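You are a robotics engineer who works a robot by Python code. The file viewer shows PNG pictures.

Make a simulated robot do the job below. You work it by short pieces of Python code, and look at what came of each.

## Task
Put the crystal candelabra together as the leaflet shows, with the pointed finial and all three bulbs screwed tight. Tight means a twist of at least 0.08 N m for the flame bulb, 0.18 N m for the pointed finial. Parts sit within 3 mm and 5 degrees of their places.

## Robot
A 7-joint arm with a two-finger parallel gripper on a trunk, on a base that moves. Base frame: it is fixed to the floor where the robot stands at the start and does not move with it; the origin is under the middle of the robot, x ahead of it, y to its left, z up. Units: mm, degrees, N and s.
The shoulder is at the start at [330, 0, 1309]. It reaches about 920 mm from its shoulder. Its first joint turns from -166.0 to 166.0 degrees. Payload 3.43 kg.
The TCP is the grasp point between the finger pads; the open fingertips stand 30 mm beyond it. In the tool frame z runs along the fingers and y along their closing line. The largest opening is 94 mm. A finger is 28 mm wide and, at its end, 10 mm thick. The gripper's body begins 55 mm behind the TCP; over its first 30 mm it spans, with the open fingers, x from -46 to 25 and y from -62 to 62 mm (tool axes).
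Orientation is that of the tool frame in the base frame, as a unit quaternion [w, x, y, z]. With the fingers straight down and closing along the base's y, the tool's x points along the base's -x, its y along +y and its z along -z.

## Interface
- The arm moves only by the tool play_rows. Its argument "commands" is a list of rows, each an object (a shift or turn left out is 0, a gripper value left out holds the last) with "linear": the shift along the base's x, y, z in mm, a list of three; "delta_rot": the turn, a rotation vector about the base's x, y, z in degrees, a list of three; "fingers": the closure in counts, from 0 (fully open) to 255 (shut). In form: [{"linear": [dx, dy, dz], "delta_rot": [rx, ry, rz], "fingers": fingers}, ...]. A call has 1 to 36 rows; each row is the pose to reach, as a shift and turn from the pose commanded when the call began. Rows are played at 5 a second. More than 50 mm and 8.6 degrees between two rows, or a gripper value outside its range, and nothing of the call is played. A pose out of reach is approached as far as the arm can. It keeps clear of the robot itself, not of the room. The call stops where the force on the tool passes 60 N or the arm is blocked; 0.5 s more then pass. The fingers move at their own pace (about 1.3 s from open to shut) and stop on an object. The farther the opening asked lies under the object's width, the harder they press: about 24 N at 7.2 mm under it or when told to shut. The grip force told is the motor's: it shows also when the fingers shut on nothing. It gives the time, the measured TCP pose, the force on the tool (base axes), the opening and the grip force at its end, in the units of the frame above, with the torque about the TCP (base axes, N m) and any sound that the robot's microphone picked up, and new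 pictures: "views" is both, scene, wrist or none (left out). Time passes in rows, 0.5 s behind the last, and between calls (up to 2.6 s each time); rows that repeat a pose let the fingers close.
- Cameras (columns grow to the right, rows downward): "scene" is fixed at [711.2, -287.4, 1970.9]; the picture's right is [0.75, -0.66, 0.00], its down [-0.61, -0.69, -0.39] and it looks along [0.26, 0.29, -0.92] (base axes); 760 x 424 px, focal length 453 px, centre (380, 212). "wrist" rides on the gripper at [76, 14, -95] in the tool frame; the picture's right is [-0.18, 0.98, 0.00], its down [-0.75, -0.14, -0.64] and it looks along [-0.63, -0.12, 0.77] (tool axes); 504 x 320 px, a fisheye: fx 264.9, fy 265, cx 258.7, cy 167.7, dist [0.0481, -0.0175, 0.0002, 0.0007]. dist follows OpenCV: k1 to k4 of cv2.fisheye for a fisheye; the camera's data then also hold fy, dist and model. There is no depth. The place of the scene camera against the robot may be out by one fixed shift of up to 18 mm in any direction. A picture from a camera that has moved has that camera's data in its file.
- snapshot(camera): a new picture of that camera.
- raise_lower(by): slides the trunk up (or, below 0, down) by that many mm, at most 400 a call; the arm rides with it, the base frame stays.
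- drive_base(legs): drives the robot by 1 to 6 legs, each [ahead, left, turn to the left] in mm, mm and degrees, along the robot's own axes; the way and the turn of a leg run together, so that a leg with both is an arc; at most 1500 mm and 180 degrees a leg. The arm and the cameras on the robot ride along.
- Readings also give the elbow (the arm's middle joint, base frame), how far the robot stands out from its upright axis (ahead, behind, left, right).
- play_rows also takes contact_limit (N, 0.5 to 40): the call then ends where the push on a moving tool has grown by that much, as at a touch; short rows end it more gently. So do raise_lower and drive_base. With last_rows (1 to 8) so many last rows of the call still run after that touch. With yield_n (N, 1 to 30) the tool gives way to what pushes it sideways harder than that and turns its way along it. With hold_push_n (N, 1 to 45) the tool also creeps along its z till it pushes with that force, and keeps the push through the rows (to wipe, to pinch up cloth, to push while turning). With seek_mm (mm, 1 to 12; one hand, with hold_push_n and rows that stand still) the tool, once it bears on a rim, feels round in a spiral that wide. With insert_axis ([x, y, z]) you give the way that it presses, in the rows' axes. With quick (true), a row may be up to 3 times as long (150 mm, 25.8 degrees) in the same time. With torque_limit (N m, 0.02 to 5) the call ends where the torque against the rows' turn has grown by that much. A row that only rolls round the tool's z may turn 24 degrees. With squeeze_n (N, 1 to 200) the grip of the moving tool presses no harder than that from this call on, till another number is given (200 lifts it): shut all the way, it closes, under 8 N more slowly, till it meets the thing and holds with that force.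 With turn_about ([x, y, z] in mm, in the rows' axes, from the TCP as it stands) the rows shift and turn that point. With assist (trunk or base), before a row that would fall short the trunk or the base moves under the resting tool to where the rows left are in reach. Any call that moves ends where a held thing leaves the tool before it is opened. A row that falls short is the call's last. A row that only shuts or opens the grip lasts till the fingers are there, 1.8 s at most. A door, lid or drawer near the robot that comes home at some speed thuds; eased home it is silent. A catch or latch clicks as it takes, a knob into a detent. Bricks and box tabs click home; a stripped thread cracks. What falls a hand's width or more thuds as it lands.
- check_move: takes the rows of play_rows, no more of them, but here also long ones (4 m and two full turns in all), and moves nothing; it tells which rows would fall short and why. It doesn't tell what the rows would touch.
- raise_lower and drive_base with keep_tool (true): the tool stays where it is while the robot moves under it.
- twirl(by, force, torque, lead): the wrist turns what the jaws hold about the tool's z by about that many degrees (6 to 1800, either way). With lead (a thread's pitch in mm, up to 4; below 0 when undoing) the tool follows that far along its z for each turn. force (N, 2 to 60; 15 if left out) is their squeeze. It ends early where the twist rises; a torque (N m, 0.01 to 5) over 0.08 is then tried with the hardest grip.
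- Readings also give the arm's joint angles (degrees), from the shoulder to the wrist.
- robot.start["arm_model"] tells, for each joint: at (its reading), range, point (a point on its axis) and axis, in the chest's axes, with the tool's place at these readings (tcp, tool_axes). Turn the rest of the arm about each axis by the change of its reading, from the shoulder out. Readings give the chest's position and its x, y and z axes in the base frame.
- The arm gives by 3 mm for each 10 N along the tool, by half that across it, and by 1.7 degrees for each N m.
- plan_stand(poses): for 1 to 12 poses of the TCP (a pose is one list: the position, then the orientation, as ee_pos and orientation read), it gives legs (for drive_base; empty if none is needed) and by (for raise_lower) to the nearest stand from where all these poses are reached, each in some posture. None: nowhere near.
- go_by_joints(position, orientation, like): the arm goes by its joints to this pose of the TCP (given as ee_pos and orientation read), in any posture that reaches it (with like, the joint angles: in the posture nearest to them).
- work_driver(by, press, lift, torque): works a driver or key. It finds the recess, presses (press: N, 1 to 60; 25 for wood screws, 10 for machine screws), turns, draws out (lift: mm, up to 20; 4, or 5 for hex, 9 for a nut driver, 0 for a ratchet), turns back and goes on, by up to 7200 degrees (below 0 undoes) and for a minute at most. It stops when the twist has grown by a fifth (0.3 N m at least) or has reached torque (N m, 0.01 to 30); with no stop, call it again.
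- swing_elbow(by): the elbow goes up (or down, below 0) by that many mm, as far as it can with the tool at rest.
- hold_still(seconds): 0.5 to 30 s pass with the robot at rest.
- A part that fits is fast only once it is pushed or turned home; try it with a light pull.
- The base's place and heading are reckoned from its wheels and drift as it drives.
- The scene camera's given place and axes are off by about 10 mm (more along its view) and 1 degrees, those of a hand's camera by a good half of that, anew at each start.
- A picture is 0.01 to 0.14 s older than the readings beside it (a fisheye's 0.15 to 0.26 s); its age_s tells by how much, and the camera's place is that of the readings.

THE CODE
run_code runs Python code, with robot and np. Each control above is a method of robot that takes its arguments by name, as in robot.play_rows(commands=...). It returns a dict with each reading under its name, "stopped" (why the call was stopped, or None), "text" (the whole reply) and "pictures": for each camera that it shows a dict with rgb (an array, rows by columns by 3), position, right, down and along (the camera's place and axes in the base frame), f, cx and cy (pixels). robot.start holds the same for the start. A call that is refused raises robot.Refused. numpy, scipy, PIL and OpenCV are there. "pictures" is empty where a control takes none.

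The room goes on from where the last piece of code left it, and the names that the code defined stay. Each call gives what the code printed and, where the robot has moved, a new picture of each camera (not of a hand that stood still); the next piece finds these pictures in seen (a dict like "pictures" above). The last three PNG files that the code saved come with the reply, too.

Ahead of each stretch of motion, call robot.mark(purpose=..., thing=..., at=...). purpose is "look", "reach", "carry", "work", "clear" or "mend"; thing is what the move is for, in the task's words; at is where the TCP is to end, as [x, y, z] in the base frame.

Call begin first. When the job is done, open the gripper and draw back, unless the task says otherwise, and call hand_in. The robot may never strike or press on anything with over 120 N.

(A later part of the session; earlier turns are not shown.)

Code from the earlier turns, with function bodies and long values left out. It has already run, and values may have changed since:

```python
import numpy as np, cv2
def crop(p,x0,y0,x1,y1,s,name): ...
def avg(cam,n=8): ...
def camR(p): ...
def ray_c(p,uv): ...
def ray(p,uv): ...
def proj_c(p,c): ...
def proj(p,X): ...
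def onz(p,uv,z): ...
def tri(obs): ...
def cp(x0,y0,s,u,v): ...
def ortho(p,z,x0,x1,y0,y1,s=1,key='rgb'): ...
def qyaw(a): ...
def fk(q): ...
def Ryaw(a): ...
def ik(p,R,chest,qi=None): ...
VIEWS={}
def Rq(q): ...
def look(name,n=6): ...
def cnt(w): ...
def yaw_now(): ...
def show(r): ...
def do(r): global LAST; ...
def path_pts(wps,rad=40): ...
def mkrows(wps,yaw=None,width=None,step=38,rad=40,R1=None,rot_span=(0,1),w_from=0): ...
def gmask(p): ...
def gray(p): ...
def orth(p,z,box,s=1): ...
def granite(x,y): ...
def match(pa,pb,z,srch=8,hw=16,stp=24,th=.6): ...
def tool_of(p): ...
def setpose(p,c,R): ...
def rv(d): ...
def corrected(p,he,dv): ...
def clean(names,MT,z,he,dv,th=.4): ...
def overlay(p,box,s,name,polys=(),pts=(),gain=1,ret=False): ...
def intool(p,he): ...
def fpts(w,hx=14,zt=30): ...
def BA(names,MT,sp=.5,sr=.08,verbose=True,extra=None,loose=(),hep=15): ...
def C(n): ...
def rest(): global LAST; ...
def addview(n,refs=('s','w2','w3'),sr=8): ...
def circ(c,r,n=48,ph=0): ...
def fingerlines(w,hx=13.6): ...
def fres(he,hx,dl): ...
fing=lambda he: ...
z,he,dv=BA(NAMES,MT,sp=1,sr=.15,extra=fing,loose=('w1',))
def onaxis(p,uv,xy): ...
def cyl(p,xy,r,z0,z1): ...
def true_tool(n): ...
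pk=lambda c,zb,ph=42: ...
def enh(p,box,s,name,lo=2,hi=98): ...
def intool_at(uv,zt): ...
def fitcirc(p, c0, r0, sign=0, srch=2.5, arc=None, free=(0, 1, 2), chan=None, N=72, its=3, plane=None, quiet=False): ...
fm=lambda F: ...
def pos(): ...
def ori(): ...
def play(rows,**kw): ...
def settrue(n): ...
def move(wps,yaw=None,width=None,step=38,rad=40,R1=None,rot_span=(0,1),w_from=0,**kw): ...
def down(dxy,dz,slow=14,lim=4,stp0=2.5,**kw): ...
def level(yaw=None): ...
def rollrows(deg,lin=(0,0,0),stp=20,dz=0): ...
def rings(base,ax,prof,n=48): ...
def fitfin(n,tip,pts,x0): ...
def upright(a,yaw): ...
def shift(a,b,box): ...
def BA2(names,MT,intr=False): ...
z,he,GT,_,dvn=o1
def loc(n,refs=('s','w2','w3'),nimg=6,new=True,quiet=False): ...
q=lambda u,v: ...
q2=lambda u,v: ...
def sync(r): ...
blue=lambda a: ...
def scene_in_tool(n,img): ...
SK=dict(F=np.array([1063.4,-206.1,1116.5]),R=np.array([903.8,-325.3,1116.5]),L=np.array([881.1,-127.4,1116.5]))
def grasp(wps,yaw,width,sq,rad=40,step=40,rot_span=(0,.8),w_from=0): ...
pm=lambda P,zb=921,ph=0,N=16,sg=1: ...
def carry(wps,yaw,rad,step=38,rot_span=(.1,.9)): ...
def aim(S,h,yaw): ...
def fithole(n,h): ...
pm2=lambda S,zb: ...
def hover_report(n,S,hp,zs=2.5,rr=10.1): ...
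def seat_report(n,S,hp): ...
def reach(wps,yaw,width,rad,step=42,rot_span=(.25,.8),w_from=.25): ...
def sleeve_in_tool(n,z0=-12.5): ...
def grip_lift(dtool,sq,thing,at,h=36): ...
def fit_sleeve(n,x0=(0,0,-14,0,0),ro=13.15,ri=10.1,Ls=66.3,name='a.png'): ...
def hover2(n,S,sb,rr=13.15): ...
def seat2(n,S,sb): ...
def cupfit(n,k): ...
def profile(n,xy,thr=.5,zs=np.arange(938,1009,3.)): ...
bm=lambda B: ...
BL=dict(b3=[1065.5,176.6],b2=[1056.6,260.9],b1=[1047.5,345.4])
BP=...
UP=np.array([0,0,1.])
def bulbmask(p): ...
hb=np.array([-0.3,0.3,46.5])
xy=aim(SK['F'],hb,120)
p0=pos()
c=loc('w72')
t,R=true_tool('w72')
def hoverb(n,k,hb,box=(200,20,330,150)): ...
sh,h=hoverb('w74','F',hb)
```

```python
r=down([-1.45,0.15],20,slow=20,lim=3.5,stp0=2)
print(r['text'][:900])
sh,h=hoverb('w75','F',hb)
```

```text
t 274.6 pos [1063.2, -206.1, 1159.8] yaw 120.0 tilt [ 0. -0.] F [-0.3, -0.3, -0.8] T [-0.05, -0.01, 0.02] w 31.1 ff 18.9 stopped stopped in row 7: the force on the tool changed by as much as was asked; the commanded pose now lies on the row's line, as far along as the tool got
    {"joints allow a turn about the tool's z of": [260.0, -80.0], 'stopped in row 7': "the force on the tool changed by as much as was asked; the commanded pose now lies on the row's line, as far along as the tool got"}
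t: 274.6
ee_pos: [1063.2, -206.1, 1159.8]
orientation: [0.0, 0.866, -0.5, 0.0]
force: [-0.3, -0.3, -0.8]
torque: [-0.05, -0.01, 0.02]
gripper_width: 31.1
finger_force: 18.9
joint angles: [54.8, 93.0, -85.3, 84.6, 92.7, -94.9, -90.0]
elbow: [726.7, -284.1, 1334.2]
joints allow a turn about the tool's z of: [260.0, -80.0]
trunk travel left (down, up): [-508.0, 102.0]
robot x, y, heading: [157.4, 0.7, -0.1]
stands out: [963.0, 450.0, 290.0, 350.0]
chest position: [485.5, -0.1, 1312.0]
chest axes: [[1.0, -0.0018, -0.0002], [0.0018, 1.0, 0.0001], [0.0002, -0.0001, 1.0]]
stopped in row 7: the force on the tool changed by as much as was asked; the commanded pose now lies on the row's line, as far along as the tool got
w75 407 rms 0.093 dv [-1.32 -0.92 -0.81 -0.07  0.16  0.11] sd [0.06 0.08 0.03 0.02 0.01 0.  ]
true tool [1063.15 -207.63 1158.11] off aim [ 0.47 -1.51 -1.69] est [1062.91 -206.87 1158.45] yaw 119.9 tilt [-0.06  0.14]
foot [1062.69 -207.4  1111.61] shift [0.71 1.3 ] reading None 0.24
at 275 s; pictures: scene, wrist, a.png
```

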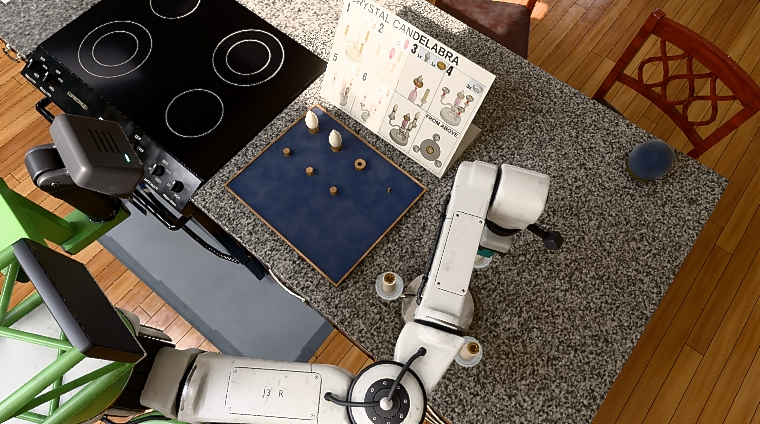

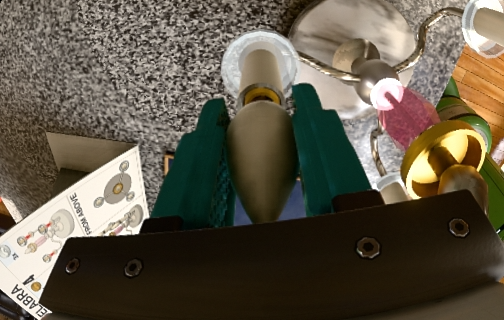

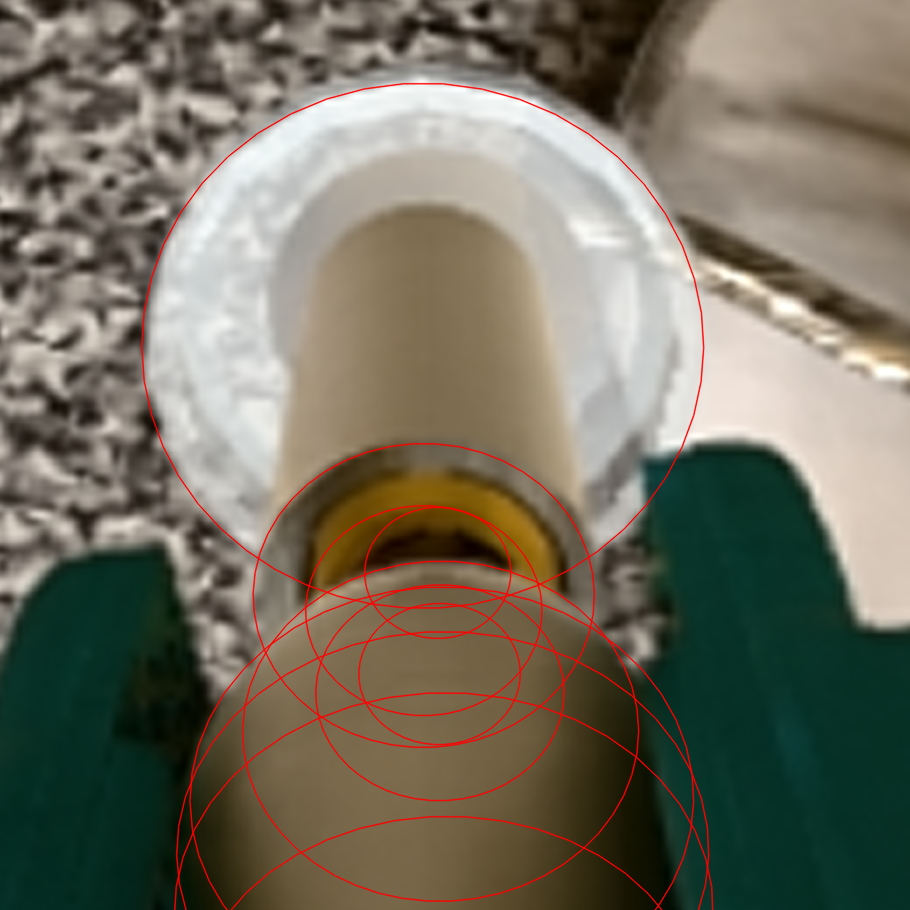

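```python
robot.mark(purpose='work',thing='flame bulb',at=[1063.,-206.5,1150.])
r=play(rollrows(-215,stp=18),hold_push_n=3,torque_limit=.12)
print(r['text'][:1200])
sh,h=hoverb('w76','F',hb)
```

```text
t 277.6 pos [1064.4, -205.9, 1158.6] yaw -95.1 tilt [-0.01 -0.16] F [-0.2, -0.2, 3.5] T [0.0, -0.01, 0.01] w 31.1 ff 18.9 stopped None
    {"joints allow a turn about the tool's z of": [50.0, -290.0]}
t: 277.6
ee_pos: [1064.4, -205.9, 1158.6]
orientation: [0.001, 0.738, 0.675, -0.001]
force: [-0.2, -0.2, 3.5]
torque: [0.0, -0.01, 0.01]
gripper_width: 31.1
finger_force: 18.9
joint angles: [53.5, 85.7, -76.6, 84.5, 84.2, -103.1, 124.9]
elbow: [733.1, -274.6, 1294.4]
joints allow a turn about the tool's z of: [50.0, -290.0]
trunk travel left (down, up): [-508.0, 102.0]
robot x, y, heading: [157.4, 0.7, -0.1]
stands out: [959.0, 450.0, 290.0, 352.0]
chest position: [485.3, -0.0, 1312.2]
chest axes: [[1.0, -0.0018, -0.0001], [0.0018, 1.0, 0.0], [0.0001, 0.0, 1.0]]
w76 5 rms 0.207 dv [ 5.91  7.63 -1.13  0.05  0.04  0.13] sd [0.56 0.64 1.17 0.1  0.1  0.1 ]
w76 using the reading
true tool [1063.62 -205.01 1157.75] off aim [ 0.7   1.86 -0.85] est [1063.05 -206.5  1158.33] yaw -95.1 tilt [-0.37 -0.3 ]
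foot [1063.58 -205.58 1111.25] shift [-0.18 -0.52] reading None 0.214
at 278 s; pictures: scene, wrist, a.png
```

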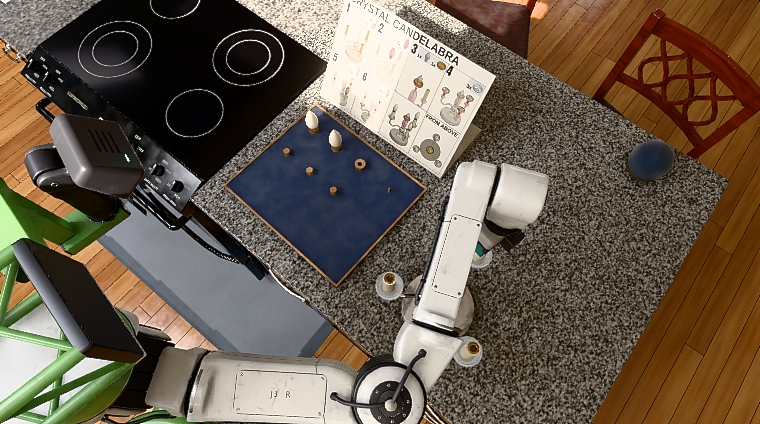

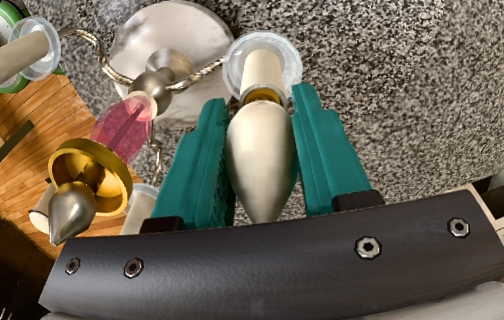

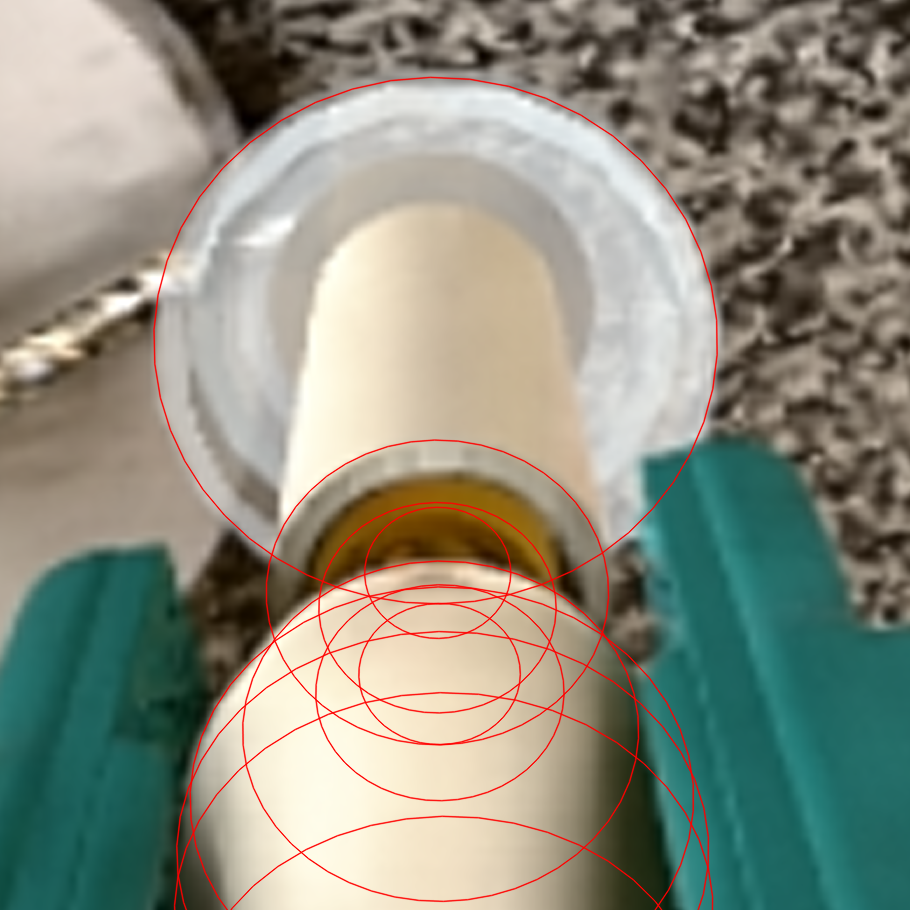

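```python
rows=[{'fingers':cnt(41)}]+rollrows(175,lin=(0,0,0.8),stp=23)
r=play(rows)
look('w77',1)
r=do(robot.twirl(by=1440,force=15,torque=0.13,lead=2.5)); sync(r)
print(r['text'])
sh,h=hoverb('w78','F',hb,box=(190,30,340,235))
```

```text
t 280.5 pos [1063.2, -204.8, 1156.5] yaw 80.2 tilt [-0.05  0.41] F [0.4, 0.5, -0.6] T [-0.01, -0.02, 0.0] w 41.0 ff 0.0 stopped None
    {"joints allow a turn about the tool's z of": [220.0, -120.0]}
t 319.3 pos [1064.2, -206.1, 1151.5] yaw 6.8 tilt [0.17 0.93] F [0.3, -1.0, -0.4] T [-0.01, -0.01, -0.02] w 48.0 ff 0.0 stopped the twist at the wrist rose to the torque asked for
    {'mean force': [-0.86, 0.28, 0.6], 'fingers rolled': 853.0, 'strokes': 7}
t: 319.3
ee_pos: [1064.2, -206.1, 1151.5]
orientation: [0.002, -0.059, 0.998, 0.008]
force: [0.3, -1.0, -0.4]
mean force: [-0.86, 0.28, 0.6]
torque: [-0.01, -0.01, -0.02]
gripper_width: 48.0
finger_force: 0.0
joint angles: [49.9, 75.2, -63.4, 84.0, 71.7, -113.2, 20.1]
elbow: [742.5, -254.4, 1237.5]
trunk travel left (down, up): [-510.0, 100.0]
robot x, y, heading: [157.4, 0.7, -0.1]
stands out: [957.0, 450.0, 290.0, 337.0]
chest position: [485.0, 0.7, 1314.1]
chest axes: [[1.0, -0.0018, -0.0002], [0.0018, 1.0, 0.0], [0.0002, 0.0, 1.0]]
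fingers rolled: 853.0
strokes: 7
stopped: the twist at the wrist rose to the torque asked for
w78 821 rms 0.054 dv [-0.53  0.43 -0.55 -0.14  0.09 -0.09] sd [0.03 0.03 0.02 0.01 0.01 0.  ]
true tool [1063.38 -206.43 1151.18] off aim [-0.82 -0.33 -0.32] est [1063.62 -206.33 1151.27] yaw 6.6 tilt [0.14 0.88]
foot [1063.76 -205.39 1104.69] shift [-0.36 -0.71] reading None 0.231
at 319 s; pictures: scene, wrist, a.png
```

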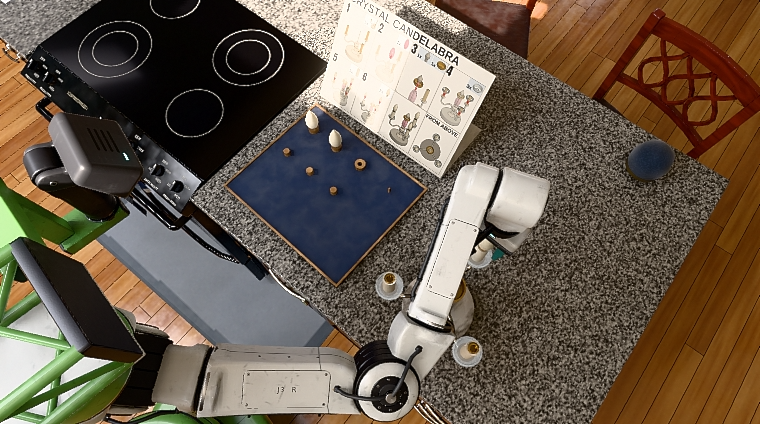

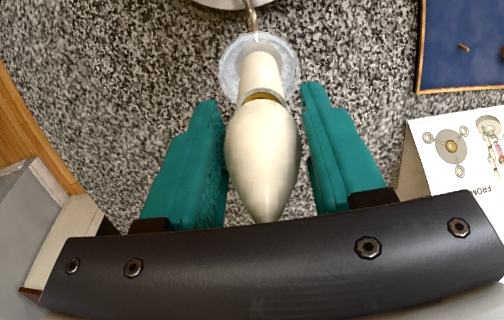

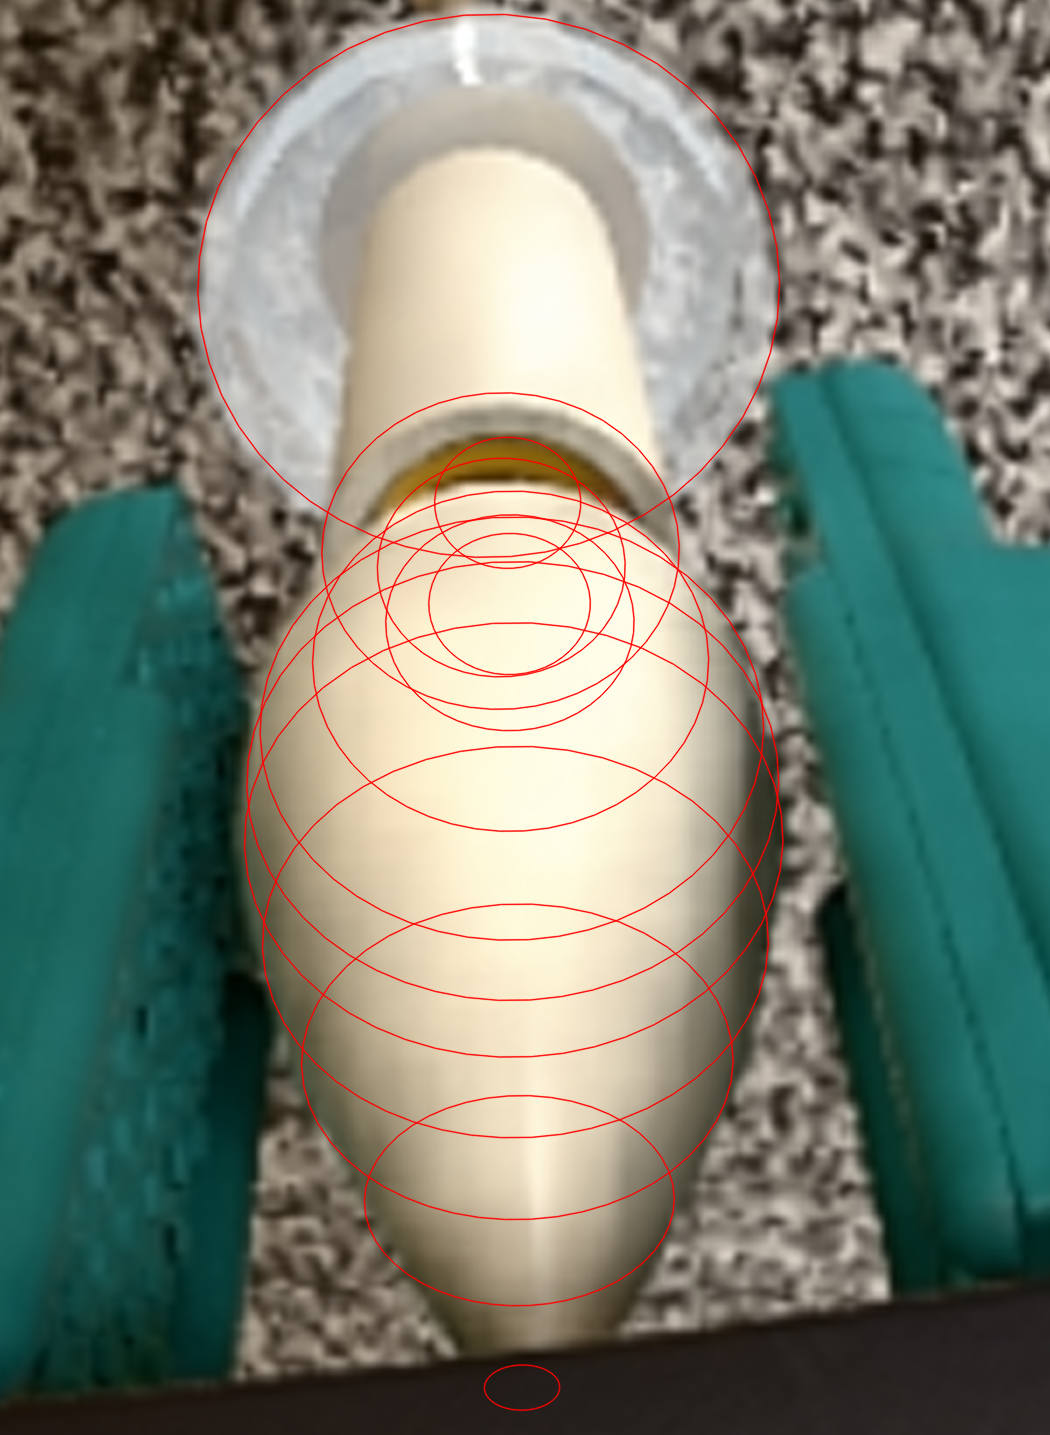

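```python
robot.mark(purpose='clear',thing='flame bulb',at=[1063.,-195.,1245.])
p0=pos()
rows=mkrows([[p0[0],p0[1],1235],[p0[0],-190,1248]],15,52,38,[14],None,(.3,1),.3)
r=play(rows); print(r['elbow'],r['joint angles'])
c=loc('w79',quiet=True); print(dv['w79'])
overlay(c,(190,0,340,150),7,'a.png',[circ([*SK['F'][:2],1114.5],13.15),circ([*SK['F'][:2],1058.5],29)]+rings(np.array([*SK['F'][:2],1105.5]),UP,BP))
```

```text
t 321.0 pos [1064.6, -189.2, 1249.5] yaw 15.1 tilt [ 0.13 -0.1 ] F [-0.1, 0.2, 0.5] T [0.02, 0.01, -0.04] w 52.2 ff 0.0 stopped None
    {"joints allow a turn about the tool's z of": [160.0, -180.0]}
[736.8, -268.1, 1369.0] [52.0, 96.2, -75.6, 82.4, 94.3, -105.1, 16.7]
[ 0.63  0.01 -0.4  -0.2   0.04 -0.01]
at 321 s; pictures: scene, wrist, a.png
```

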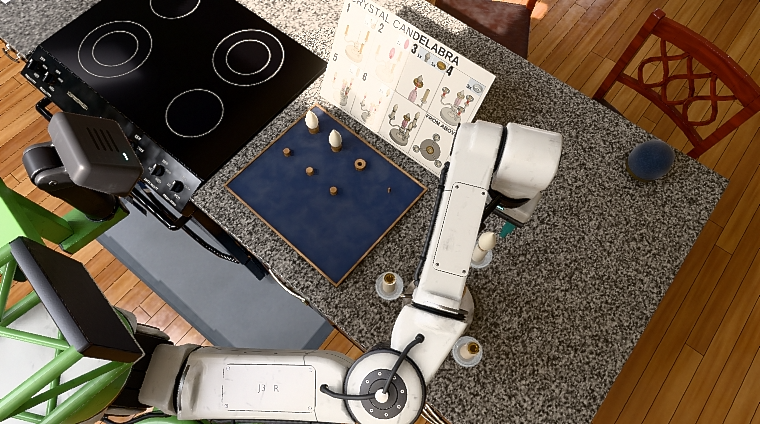

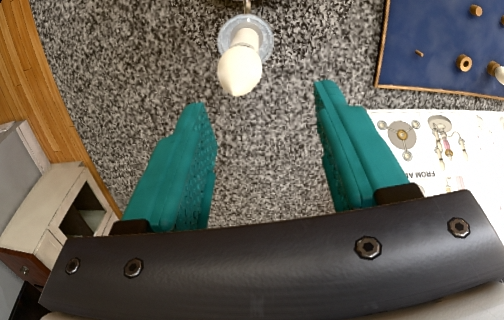

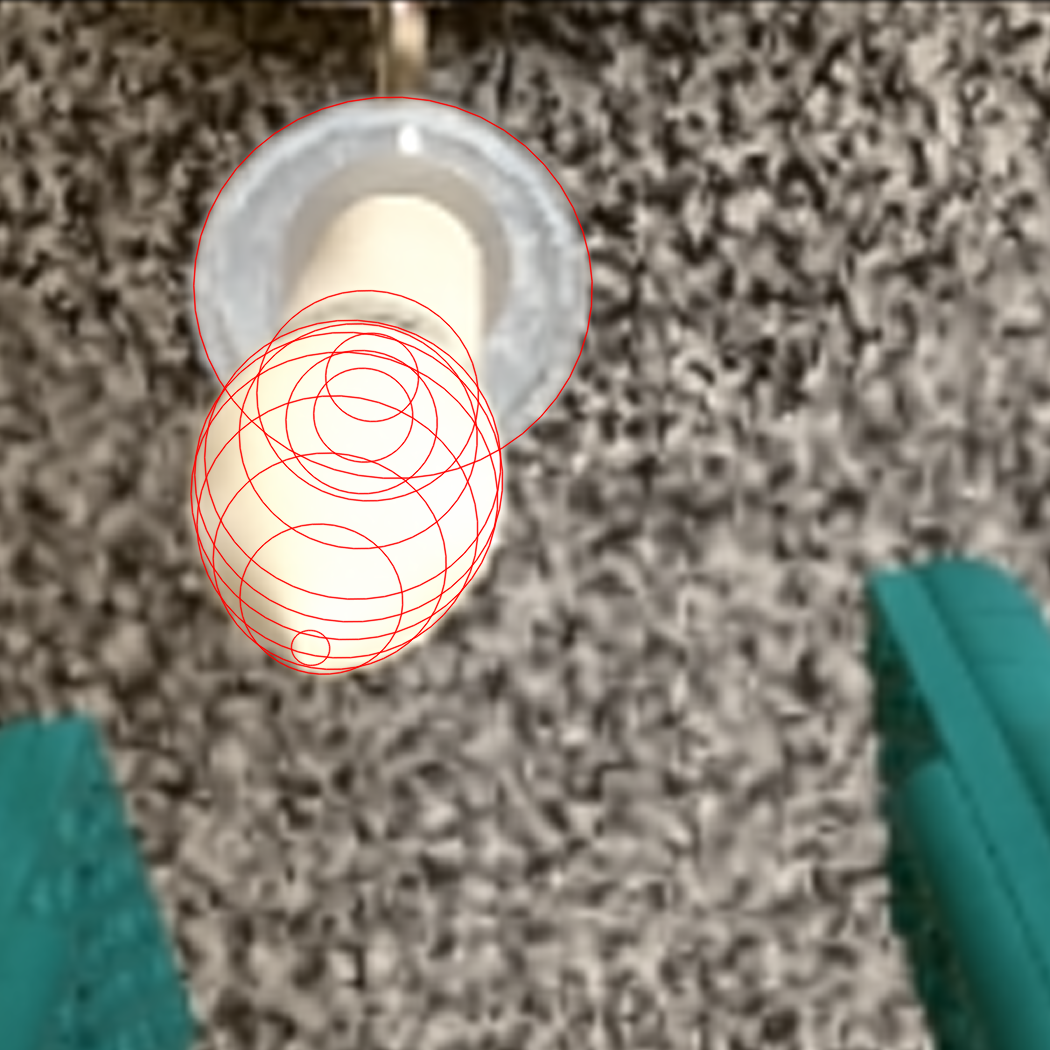

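```python
for n,v in VIEWS.items():
    if 'rd' in v and 'elbow' in v['rd']:
        rd=v['rd']; print(n,rd['ee_pos'],rd['elbow'],rd['joint angles'],rd['chest position'][2])
```

```text
3.1, 1253.9] [29.7, 82.9, -102.3, 87.4, 83.5, -77.4, 17.0] 1308.5
w6 [1067.7, 60.3, 1082.7] [814.7, -173.7, 1318.0] [33.5, 91.9, -95.3, 94.0, 91.3, -84.2, 21.0] 1308.9
w6b [np.float64(1067.9665698084914), np.float64(61.55204073357803), np.float64(1080.9704621998526)] [814.7, -173.7, 1318.0] [33.5, 91.9, -95.3, 94.0, 91.3, -84.2, 21.0] 1308.9
w7 [1070.1, 73.7, 968.4] [818.5, -152.4, 1249.8] [30.1, 82.3, -102.5, 88.3, 82.6, -77.3, 17.5] 1308.3
w8 [1072.1, 75.0, 994.8] [819.5, -152.0, 1266.4] [30.2, 84.6, -101.1, 89.2, 84.4, -78.9, 17.8] 1309.3
w9 [946.7, -218.7, 1193.1] [626.4, -338.4, 1379.7] [73.1, 100.6, -84.0, 109.8, 102.1, -92.1, 27.1] 1307.4
w10 [949.4, -220.3, 1162.4] [627.1, -342.0, 1361.5] [73.3, 98.1, -87.1, 110.9, 98.5, -89.6, 27.4] 1310.4
w11 [949.5, -219.4, 1086.5] [626.6, -344.6, 1318.0] [73.0, 91.9, -94.2, 111.6, 90.1, -85.2, 28.1] 1310.1
w12 [949.6, -219.4, 1086.3] [628.2, -347.1, 1318.8] [72.9, 91.8, -94.2, 111.5, 90.2, -85.2, 28.1] 1310.2
w13 [949.8, -219.5, 1086.3] [628.2, -347.1, 1318.8] [72.9, 91.8, -94.2, 111.5, 90.1, -85.2, 28.1] 1310.2
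w14 [859.4, 316.9, 986.4] [855.1, -13.3, 1275.1] [7.8, 86.6, -106.6, 113.2, 80.4, -76.4, 85.0] 1310.1
w15 [862.0, 316.3, 955.1] [856.6, -17.6, 1254.6] [7.8, 83.6, -109.2, 111.5, 76.5, -74.7, 84.2] 1310.2
w16 [948.4, -217.5, 1181.2] [627.6, -338.0, 1370.4] [73.2, 99.8, -85.4, 110.5, 100.7, -90.7, 27.7] 1308.1
w17 [949.7, -219.7, 1156.3] [627.4, -340.9, 1357.6] [73.1, 97.5, -87.5, 110.8, 97.9, -89.5, 27.8] 1308.0
w18 [949.1, -219.6, 1155.9] [625.4, -340.2, 1359.0] [73.2, 97.4, -87.5, 110.8, 97.8, -89.5, 27.7] 1308.1
w19 [997.2, 330.1, 1010.7] [858.3, 23.2, 1284.5] [2.0, 88.2, -102.2, 84.9, 89.3, -77.9, 74.1] 1304.6
w20 [996.1, 340.5, 969.6] [853.7, 39.0, 1259.4] [-0.3, 84.1, -103.4, 81.0, 86.4, -75.8, 72.9] 1304.6
w21 [997.0, 338.5, 969.9] [853.2, 38.8, 1256.8] [-0.1, 84.0, -103.5, 81.0, 86.3, -75.7, 72.8] 1304.6
w22 [998.7, 338.9, 993.0] [854.0, 33.9, 1273.9] [0.3, 85.7, -102.4, 82.1, 87.6, -77.0, 73.1] 1310.1
w23 [953.3, -219.3, 1196.0] [628.3, -337.0, 1375.4] [72.4, 99.7, -83.0, 108.7, 101.7, -93.4, 27.3] 1307.3
w24 [950.0, -220.1, 1192.4] [629.5, -340.3, 1367.6] [72.9, 99.2, -83.3, 109.5, 101.2, -93.2, 27.5] 1307.3
w25 [950.0, -218.5, 1188.0] [627.0, -340.9, 1368.1] [73.0, 98.8, -83.5, 109.9, 100.8, -93.0, 27.8] 1307.3
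w26 [947.7, -219.6, 1187.4] [627.0, -291.5, 1490.3] [70.4, 121.3, -103.2, 109.1, 117.3, -69.4, 172.5] 1306.4
w27 [947.8, -219.4, 1186.8] [627.0, -291.5, 1490.3] [70.3, 121.2, -103.2, 109.0, 117.2, -69.4, 172.3] 1306.8
w28 [895.0, 133.6, 969.3] [824.0, -149.6, 1263.2] [29.2, 85.0, -108.1, 117.2, 84.6, -86.3, 78.8] 1307.5
w29 [897.8, 133.1, 964.4] [821.5, -146.8, 1261.8] [29.0, 84.5, -108.5, 116.5, 84.1, -86.1, 78.4] 1307.5
w30 [898.7, 132.6, 963.6] [825.6, -146.7, 1260.8] [28.9, 84.4, -108.5, 116.3, 84.1, -86.1, 78.3] 1307.5
w31 [895.3, 130.2, 969.6] [797.6, -190.1, 1247.8] [36.8, 82.6, -108.9, 125.0, 72.9, -79.1, 81.0] 1307.6
w32 [949.5, -220.4, 1218.2] [629.3, -339.5, 1361.1] [72.2, 96.9, -77.1, 108.5, 100.8, -99.8, -112.0] 1308.0
w33 [950.5, -221.3, 1188.5] [627.8, -338.9, 1347.0] [72.7, 94.9, -80.4, 110.0, 98.0, -97.2, -111.8] 1308.7
w34 [948.4, -219.1, 1180.0] [629.6, -341.5, 1340.5] [72.7, 94.2, -81.0, 110.4, 97.1, -97.0, -111.5] 1308.7
w35 [948.6, -219.3, 1178.6] [628.4, -340.9, 1353.7] [72.8, 96.3, -82.9, 110.1, 98.5, -94.4, 98.2] 1308.7
w36 [949.5, -220.2, 1175.1] [653.1, -324.5, 1240.2] [67.8, 77.1, -67.4, 110.7, 84.4, -116.2, -49.6] 1308.7
w37 [944.8, -204.0, 1245.1] [638.1, -336.4, 1357.6] [70.9, 96.0, -72.1, 109.8, 101.9, -104.4, -39.0] 1308.4
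w38 [977.9, 36.6, 955.4] [769.3, -229.9, 1244.2] [44.0, 81.9, -107.0, 111.0, 75.9, -77.3, -0.4] 1305.5
w39 [1061.7, -206.3, 1158.2] [725.6, -283.1, 1349.5] [55.3, 96.4, -89.0, 85.3, 96.2, -91.4, -40.1] 1308.6
w40 [1063.8, -207.7, 1145.5] [728.8, -276.1, 1342.3] [54.7, 95.1, -89.8, 84.2, 95.1, -91.1, -40.6] 1308.6
w41 [1063.4, -208.3, 1078.3] [727.5, -280.4, 1304.6] [54.9, 89.5, -93.4, 84.7, 90.0, -86.6, -40.3] 1308.9
w42 [1064.5, -208.2, 1078.1] [731.7, -280.7, 1308.2] [54.8, 89.5, -93.4, 84.5, 90.0, -86.7, -40.4] 1308.9
w43 [870.5, 45.7, 955.0] [743.4, -263.5, 1250.3] [50.9, 83.2, -114.9, 132.0, 67.3, -76.6, 75.3] 1308.9
w44 [905.4, -324.7, 1156.2] [560.8, -363.7, 1346.1] [83.6, 94.3, -85.6, 107.2, 95.2, -92.6, 13.8] 1310.5
w45 [903.1, -325.2, 1151.5] [558.6, -365.5, 1343.5] [83.9, 94.4, -86.4, 107.6, 95.0, -91.9, 38.6] 1310.4
w46 [903.3, -325.2, 1076.6] [558.6, -362.9, 1298.9] [83.9, 89.0, -93.6, 108.1, 87.5, -86.6, 38.9] 1310.0
w47 [831.5, 226.5, 956.5] [835.7, -103.7, 1249.4] [22.0, 82.8, -112.5, 126.8, 70.5, -76.9, 78.6] 1309.6
w48 [881.8, -124.8, 1156.6] [618.6, -344.7, 1370.6] [74.9, 98.8, -85.3, 131.5, 99.5, -87.7, 22.7] 1309.5
w49 [882.0, -127.2, 1077.3] [617.6, -346.4, 1321.2] [74.8, 92.4, -96.3, 132.3, 87.4, -83.6, 23.5] 1308.1
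w50 [965.3, 165.7, 974.3] [826.8, -137.5, 1258.9] [27.8, 83.7, -105.6, 108.9, 79.0, -77.1, 12.9] 1308.3
w51 [965.6, 168.1, 1012.8] [827.5, -142.9, 1283.2] [28.1, 87.0, -102.5, 110.8, 82.5, -79.4, 13.5] 1308.5
w52 [1064.3, -206.8, 1175.1] [728.2, -279.8, 1359.5] [54.7, 97.8, -88.2, 83.7, 97.5, -92.5, -40.9] 1308.0
w53 [1063.1, -205.7, 1156.9] [726.0, -281.4, 1351.4] [55.4, 96.0, -88.8, 85.6, 95.4, -91.2, -39.9] 1308.0
w54 [1063.5, -206.6, 1108.8] [728.2, -282.3, 1316.7] [55.0, 90.9, -90.9, 85.1, 91.1, -89.1, -40.2] 1313.2
w55 [1063.5, -206.3, 1101.7] [729.6, -281.5, 1314.2] [55.1, 90.1, -91.2, 85.2, 90.3, -88.7, -40.2] 1313.2
w56 [1063.8, -206.5, 1101.2] [729.6, -281.5, 1314.2] [55.0, 90.1, -91.2, 85.1, 90.3, -88.7, -40.2] 1313.2
w57 [955.5, 250.2, 977.8] [851.2, -66.8, 1276.0] [15.6, 85.6, -106.7, 103.2, 81.5, -74.6, 104.5] 1313.4
w58 [957.8, 252.2, 1004.4] [852.7, -65.0, 1291.8] [15.7, 87.9, -104.7, 104.1, 84.1, -76.0, 104.4] 1313.9
w59 [904.0, -323.9, 1170.8] [560.0, -362.0, 1355.3] [83.7, 96.1, -85.1, 107.0, 97.4, -92.7, 38.7] 1312.5
w60 [905.7, -325.7, 1169.4] [562.7, -362.3, 1356.1] [83.6, 95.9, -85.2, 106.4, 97.3, -92.8, 38.3] 1312.5
w61 [904.6, -325.0, 1130.9] [563.0, -362.3, 1333.8] [83.7, 92.9, -89.0, 107.4, 93.2, -89.9, 38.6] 1313.0
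w62 [905.7, -324.5, 1103.0] [561.1, -364.7, 1316.0] [83.8, 90.5, -91.0, 107.7, 90.1, -88.6, 38.9] 1313.0
w63 [907.2, -325.5, 1104.5] [560.8, -362.8, 1313.9] [83.6, 90.5, -91.0, 107.4, 90.1, -88.7, 38.8] 1313.0
w64 [947.6, 337.2, 975.5] [854.8, 14.1, 1259.2] [3.4, 82.8, -103.4, 93.3, 81.9, -77.1, 57.2] 1313.6
w65 [947.7, 333.7, 1003.6] [853.6, 7.2, 1273.1] [4.4, 84.7, -101.0, 95.2, 83.7, -79.5, 57.6] 1313.6
w66 [882.9, -130.1, 1172.2] [614.7, -344.7, 1358.7] [74.9, 96.4, -81.8, 130.5, 100.3, -92.0, 21.8] 1313.3
w67 [880.8, -126.6, 1167.9] [614.6, -344.5, 1357.4] [74.9, 96.2, -82.2, 131.1, 100.0, -91.9, 22.4] 1313.4
w68 [880.5, -127.1, 1101.5] [616.3, -347.3, 1314.7] [75.1, 90.8, -91.7, 132.5, 89.5, -88.2, 22.9] 1313.4
w69 [880.7, -127.1, 1101.1] [616.3, -347.3, 1314.7] [75.1, 90.7, -91.7, 132.4, 89.4, -88.2, 22.9] 1313.4
w70 [1064.9, 176.3, 966.1] [840.8, -76.2, 1239.0] [18.0, 79.2, -99.2, 82.6, 80.4, -79.6, -33.7] 1313.7
w71 [1066.0, 176.5, 991.2] [843.2, -78.0, 1251.5] [18.4, 81.4, -98.1, 83.8, 82.4, -81.1, -33.4] 1313.6
w72 [1065.7, -205.8, 1171.3] [730.1, -277.4, 1344.1] [54.4, 94.0, -84.9, 83.8, 93.6, -95.4, -90.2] 1312.1
w73 [1065.7, -205.8, 1171.3] [730.1, -277.4, 1344.1] [54.4, 94.0, -84.9, 83.8, 93.6, -95.4, -90.2] 1312.1
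w74 [1065.5, -205.6, 1171.4] [730.1, -277.4, 1344.1] [54.4, 94.1, -84.9, 83.9, 93.6, -95.3, -90.1] 1312.1
w75 [1063.2, -206.1, 1159.8] [726.7, -284.1, 1334.2] [54.8, 93.0, -85.3, 84.6, 92.7, -94.9, -90.0] 1312.0
w76 [1064.4, -205.9, 1158.6] [733.1, -274.6, 1294.4] [53.5, 85.7, -76.6, 84.5, 84.2, -103.1, 124.9] 1312.2
w77 [1063.2, -204.8, 1156.5] [729.9, -282.6, 1315.1] [54.5, 89.0, -81.2, 84.6, 88.5, -98.4, -50.3] 1314.1
w78 [1064.2, -206.1, 1151.5] [742.5, -254.4, 1237.5] [49.9, 75.2, -63.4, 84.0, 71.7, -113.2, 20.1] 1314.1
w79 [1064.6, -189.2, 1249.5] [736.8, -268.1, 1369.0] [52.0, 96.2, -75.6, 82.4, 94.3, -105.1, 16.7] 1317.1
at 321 s; pictures: none, as the robot has not moved
```

```python
settrue('w79')
x,y=BL['b2']
robot.mark(purpose='reach',thing='flame bulb',at=[x,y,968.5])
r=reach([[x,y-40,1240],[x,y,1110],[x,y,1060],[x,y,969.5]],100,52,[110,24,10],step=40,rot_span=(.05,.7))
print(r['elbow'],r['joint angles'])
c=loc('w80')
overlay(c,(190,55,340,235),6,'a.png',rings(np.array([x,y,921.5]),UP,BP))
```

```text
true tool [1062.84 -189.8  1247.38] off aim [-0.78  0.2  -0.62] est [1063.23 -189.9  1247.69] yaw 14.9 tilt [-0.04 -0.33]
t 325.6 pos [1057.0, 261.3, 970.4] yaw 99.9 tilt [-0.1   0.24] F [0.5, 0.1, -0.4] T [-0.01, 0.02, -0.01] w 52.2 ff 0.1 stopped None
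    {"joints allow a turn about the tool's z of": [210.0, -140.0]}
[850.5, -8.4, 1232.6] [7.0, 77.4, -95.7, 75.0, 79.2, -81.2, -30.6]
no matches
w80 using the reading
true tool [1058.31  259.31  969.24] off aim [ 1.71 -1.59 -0.26] est [1056.94  260.58  969.45] yaw 100.0 tilt [-0.16  0.08]
at 326 s; pictures: scene, wrist, a.png
```

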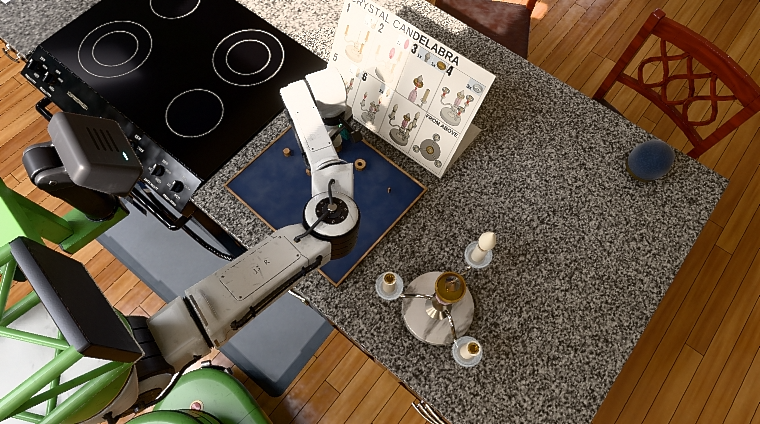

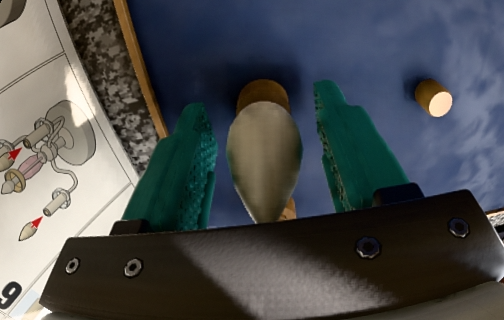

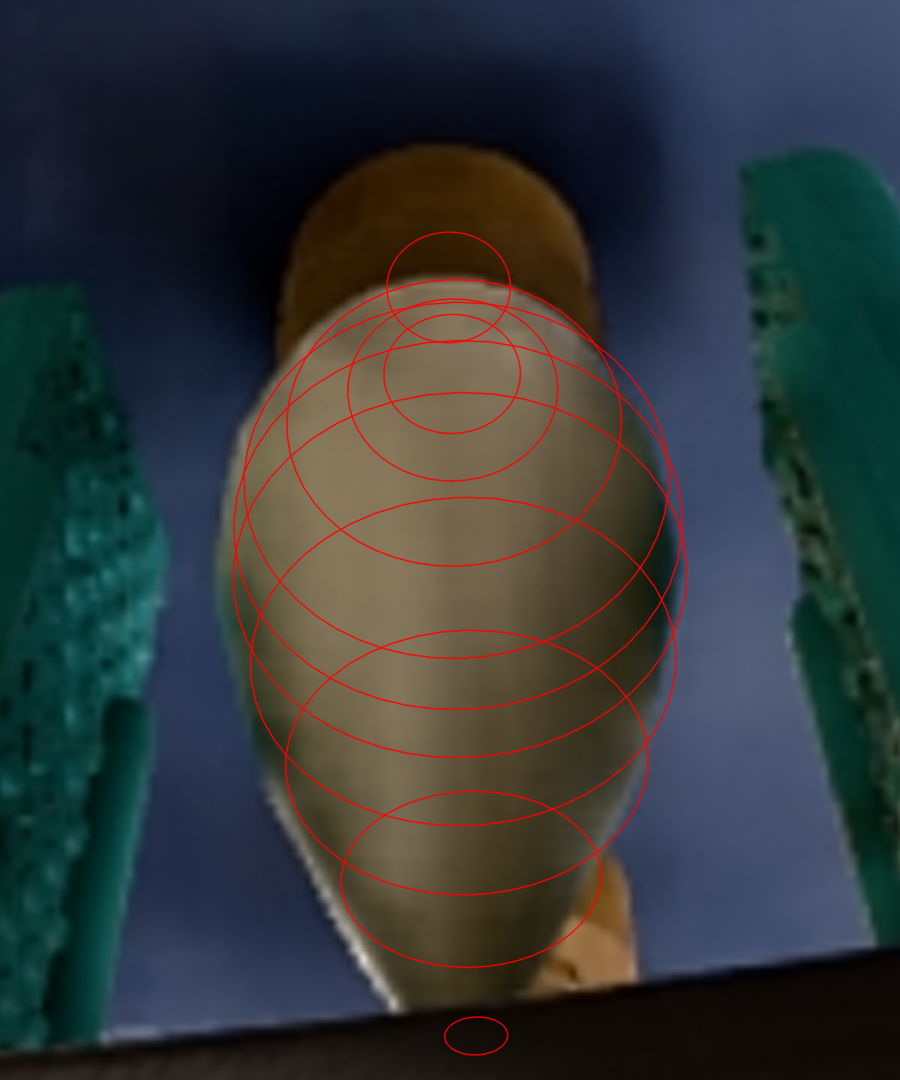

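```python
r=grip_lift([0,0.6,0],20,'flame bulb',[904.3,-325.5,1158.],h=22)
look('w81',1)
overlay(intool(VIEWS['w81'],he),(190,55,340,235),6,'a.png',rings(np.array([-.3,.3,46.5]),-UP,BP),gain=1.4)
```

```text
t 327.0 pos [1057.0, 261.2, 970.0] yaw 99.9 tilt [-0.1   0.24] F [0.2, 1.2, 0.1] T [0.01, -0.02, 0.03] w 31.0 ff 18.8 stopped None
    {"joints allow a turn about the tool's z of": [210.0, -140.0]}
t 328.6 pos [1057.3, 261.6, 992.6] yaw 99.9 tilt [-0.1   0.24] F [0.4, 0.6, -0.1] T [0.01, -0.01, 0.0] w 31.0 ff 18.8 stopped None
    {"joints allow a turn about the tool's z of": [250.0, -140.0]}
at 329 s; pictures: scene, wrist, a.png
```

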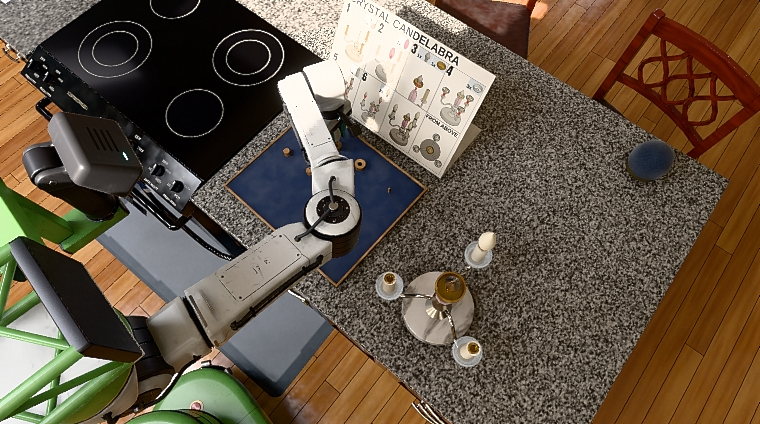

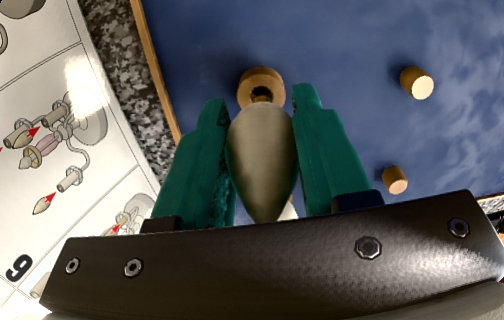

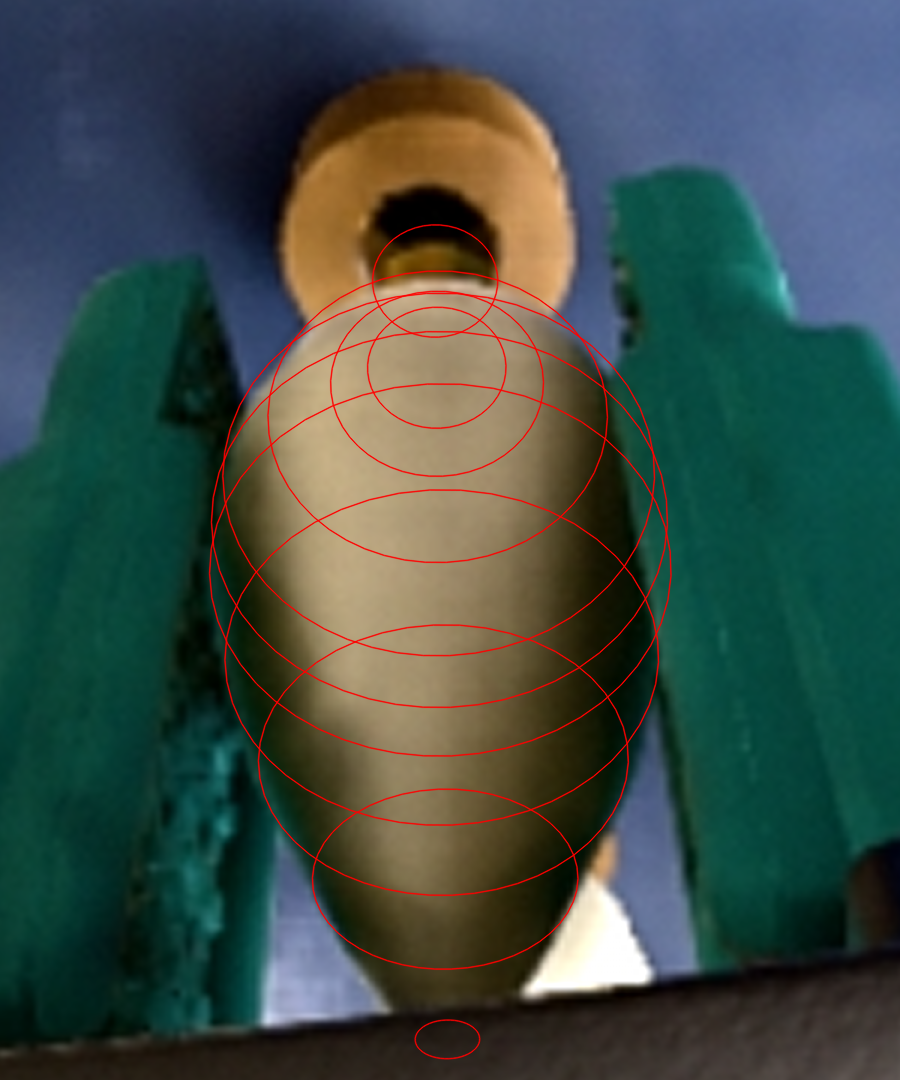

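```python
hb=np.array([-0.8,0.3,47.])
xy=aim(SK['R'],hb,118)
p0=pos()
r=move([[p0[0],p0[1],1100],[1000,40,1264],[xy[0],xy[1],1264],[xy[0],xy[1],1169.5]],118,None,40,[60,100,45])
r=do(robot.hold_still(seconds=0.5)); print(r['elbow'],r['joint angles'])
sh,h=hoverb('w82','R',hb)
```

```text
t 333.6 pos [904.0, -326.7, 1169.3] yaw 117.6 tilt [-0.26  0.02] F [0.8, 0.0, -0.6] T [0.03, 0.03, -0.02] w 31.0 ff 19.1 stopped None
    {"joints allow a turn about the tool's z of": [270.0, -70.0]}
t 334.1 pos [903.9, -326.6, 1169.5] yaw 117.6 tilt [-0.26  0.02] F [-0.5, -0.7, -0.1] T [-0.02, -0.01, 0.03] w 31.0 ff 19.7 stopped None
    {'mean force': [-0.28, -0.37, -0.19]}
[564.1, -363.7, 1357.7] [83.5, 96.2, -86.0, 106.3, 97.3, -92.3, -94.7]
w82 619 rms 0.085 dv [ 0.72 -1.37  0.79 -0.1   0.09  0.13] sd [0.05 0.05 0.07 0.01 0.01 0.  ]
true tool [ 905.19 -328.   1169.81] off aim [ 0.25 -1.94  0.31] est [ 905.07 -327.04 1169.65] yaw 117.9 tilt [-0.37  0.06]
foot [ 904.25 -327.39 1122.81] shift [0.05 1.89] reading None 0.215
at 334 s; pictures: scene, wrist, a.png
```

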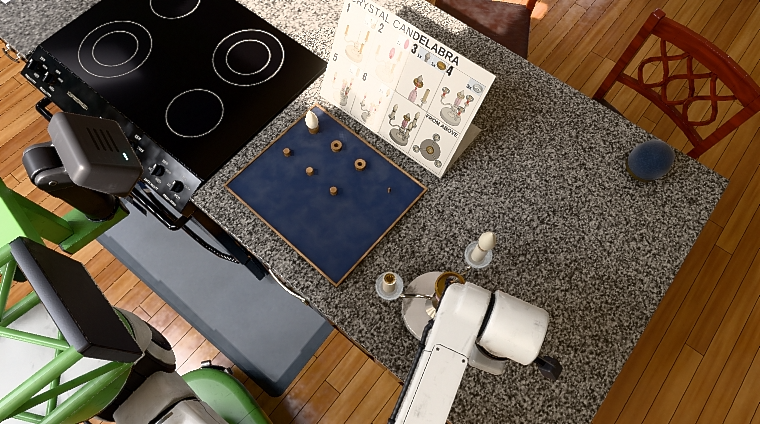

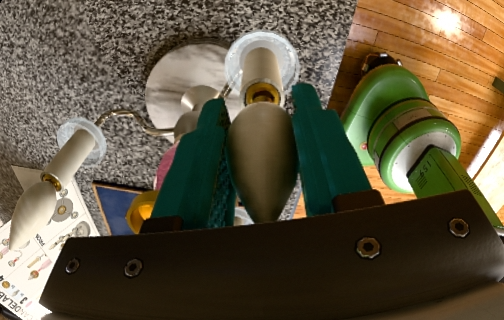

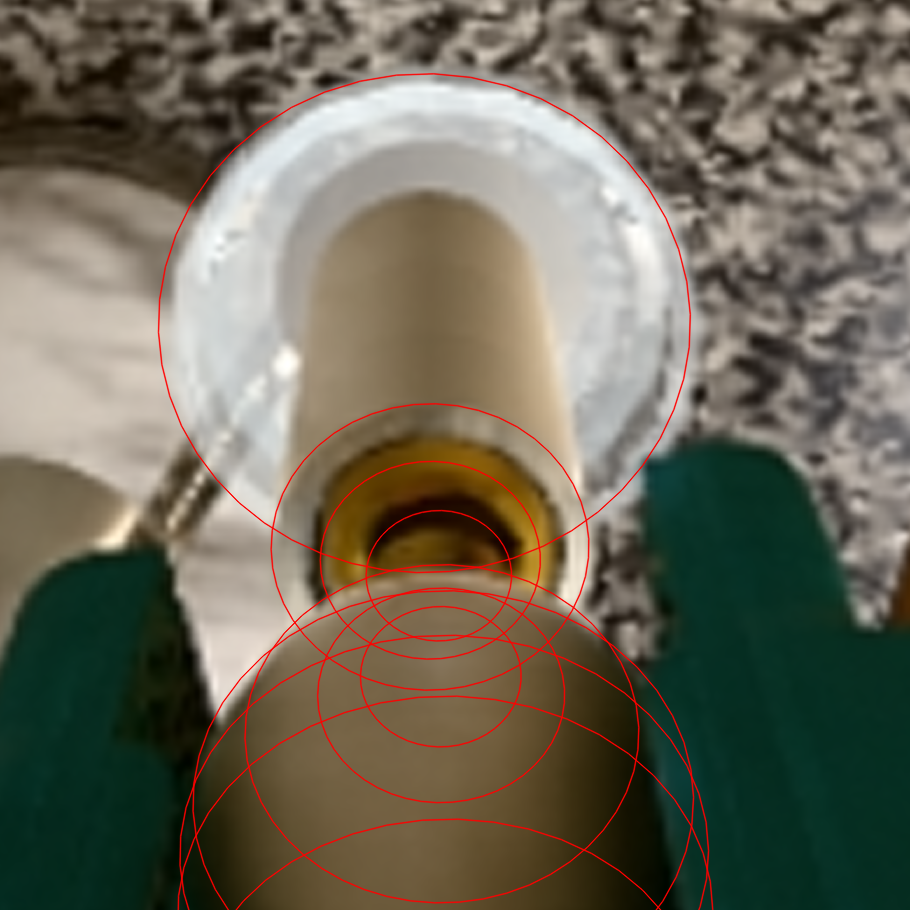

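```python
r=down([-0.4,1.15],17,slow=17,lim=3.5,stp0=2)
sh,h=hoverb('w83','R',hb)
```

```text
t 336.0 pos [904.8, -326.9, 1160.6] yaw 117.6 tilt [-0.26  0.02] F [0.2, -4.7, -1.6] T [0.06, -0.14, 0.02] w 31.0 ff 19.2 stopped stopped in row 7: the force on the tool changed by as much as was asked; the commanded pose now lies on the row's line, as far along as the tool got
    {"joints allow a turn about the tool's z of": [270.0, -70.0], 'stopped in row 7': "the force on the tool changed by as much as was asked; the commanded pose now lies on the row's line, as far along as the tool got"}
w83 574 rms 0.075 dv [-1.2   0.99  1.36 -0.11  0.2   0.11] sd [0.05 0.05 0.07 0.01 0.01 0.  ]
true tool [ 904.68 -327.51 1161.08] off aim [ 0.01 -1.62  0.48] est [ 904.67 -326.7  1160.98] yaw 117.6 tilt [-0.47 -0.18]
foot [ 903.66 -327.08 1114.08] shift [0.64 1.58] reading None 0.233
at 336 s; pictures: scene, wrist, a.png
```

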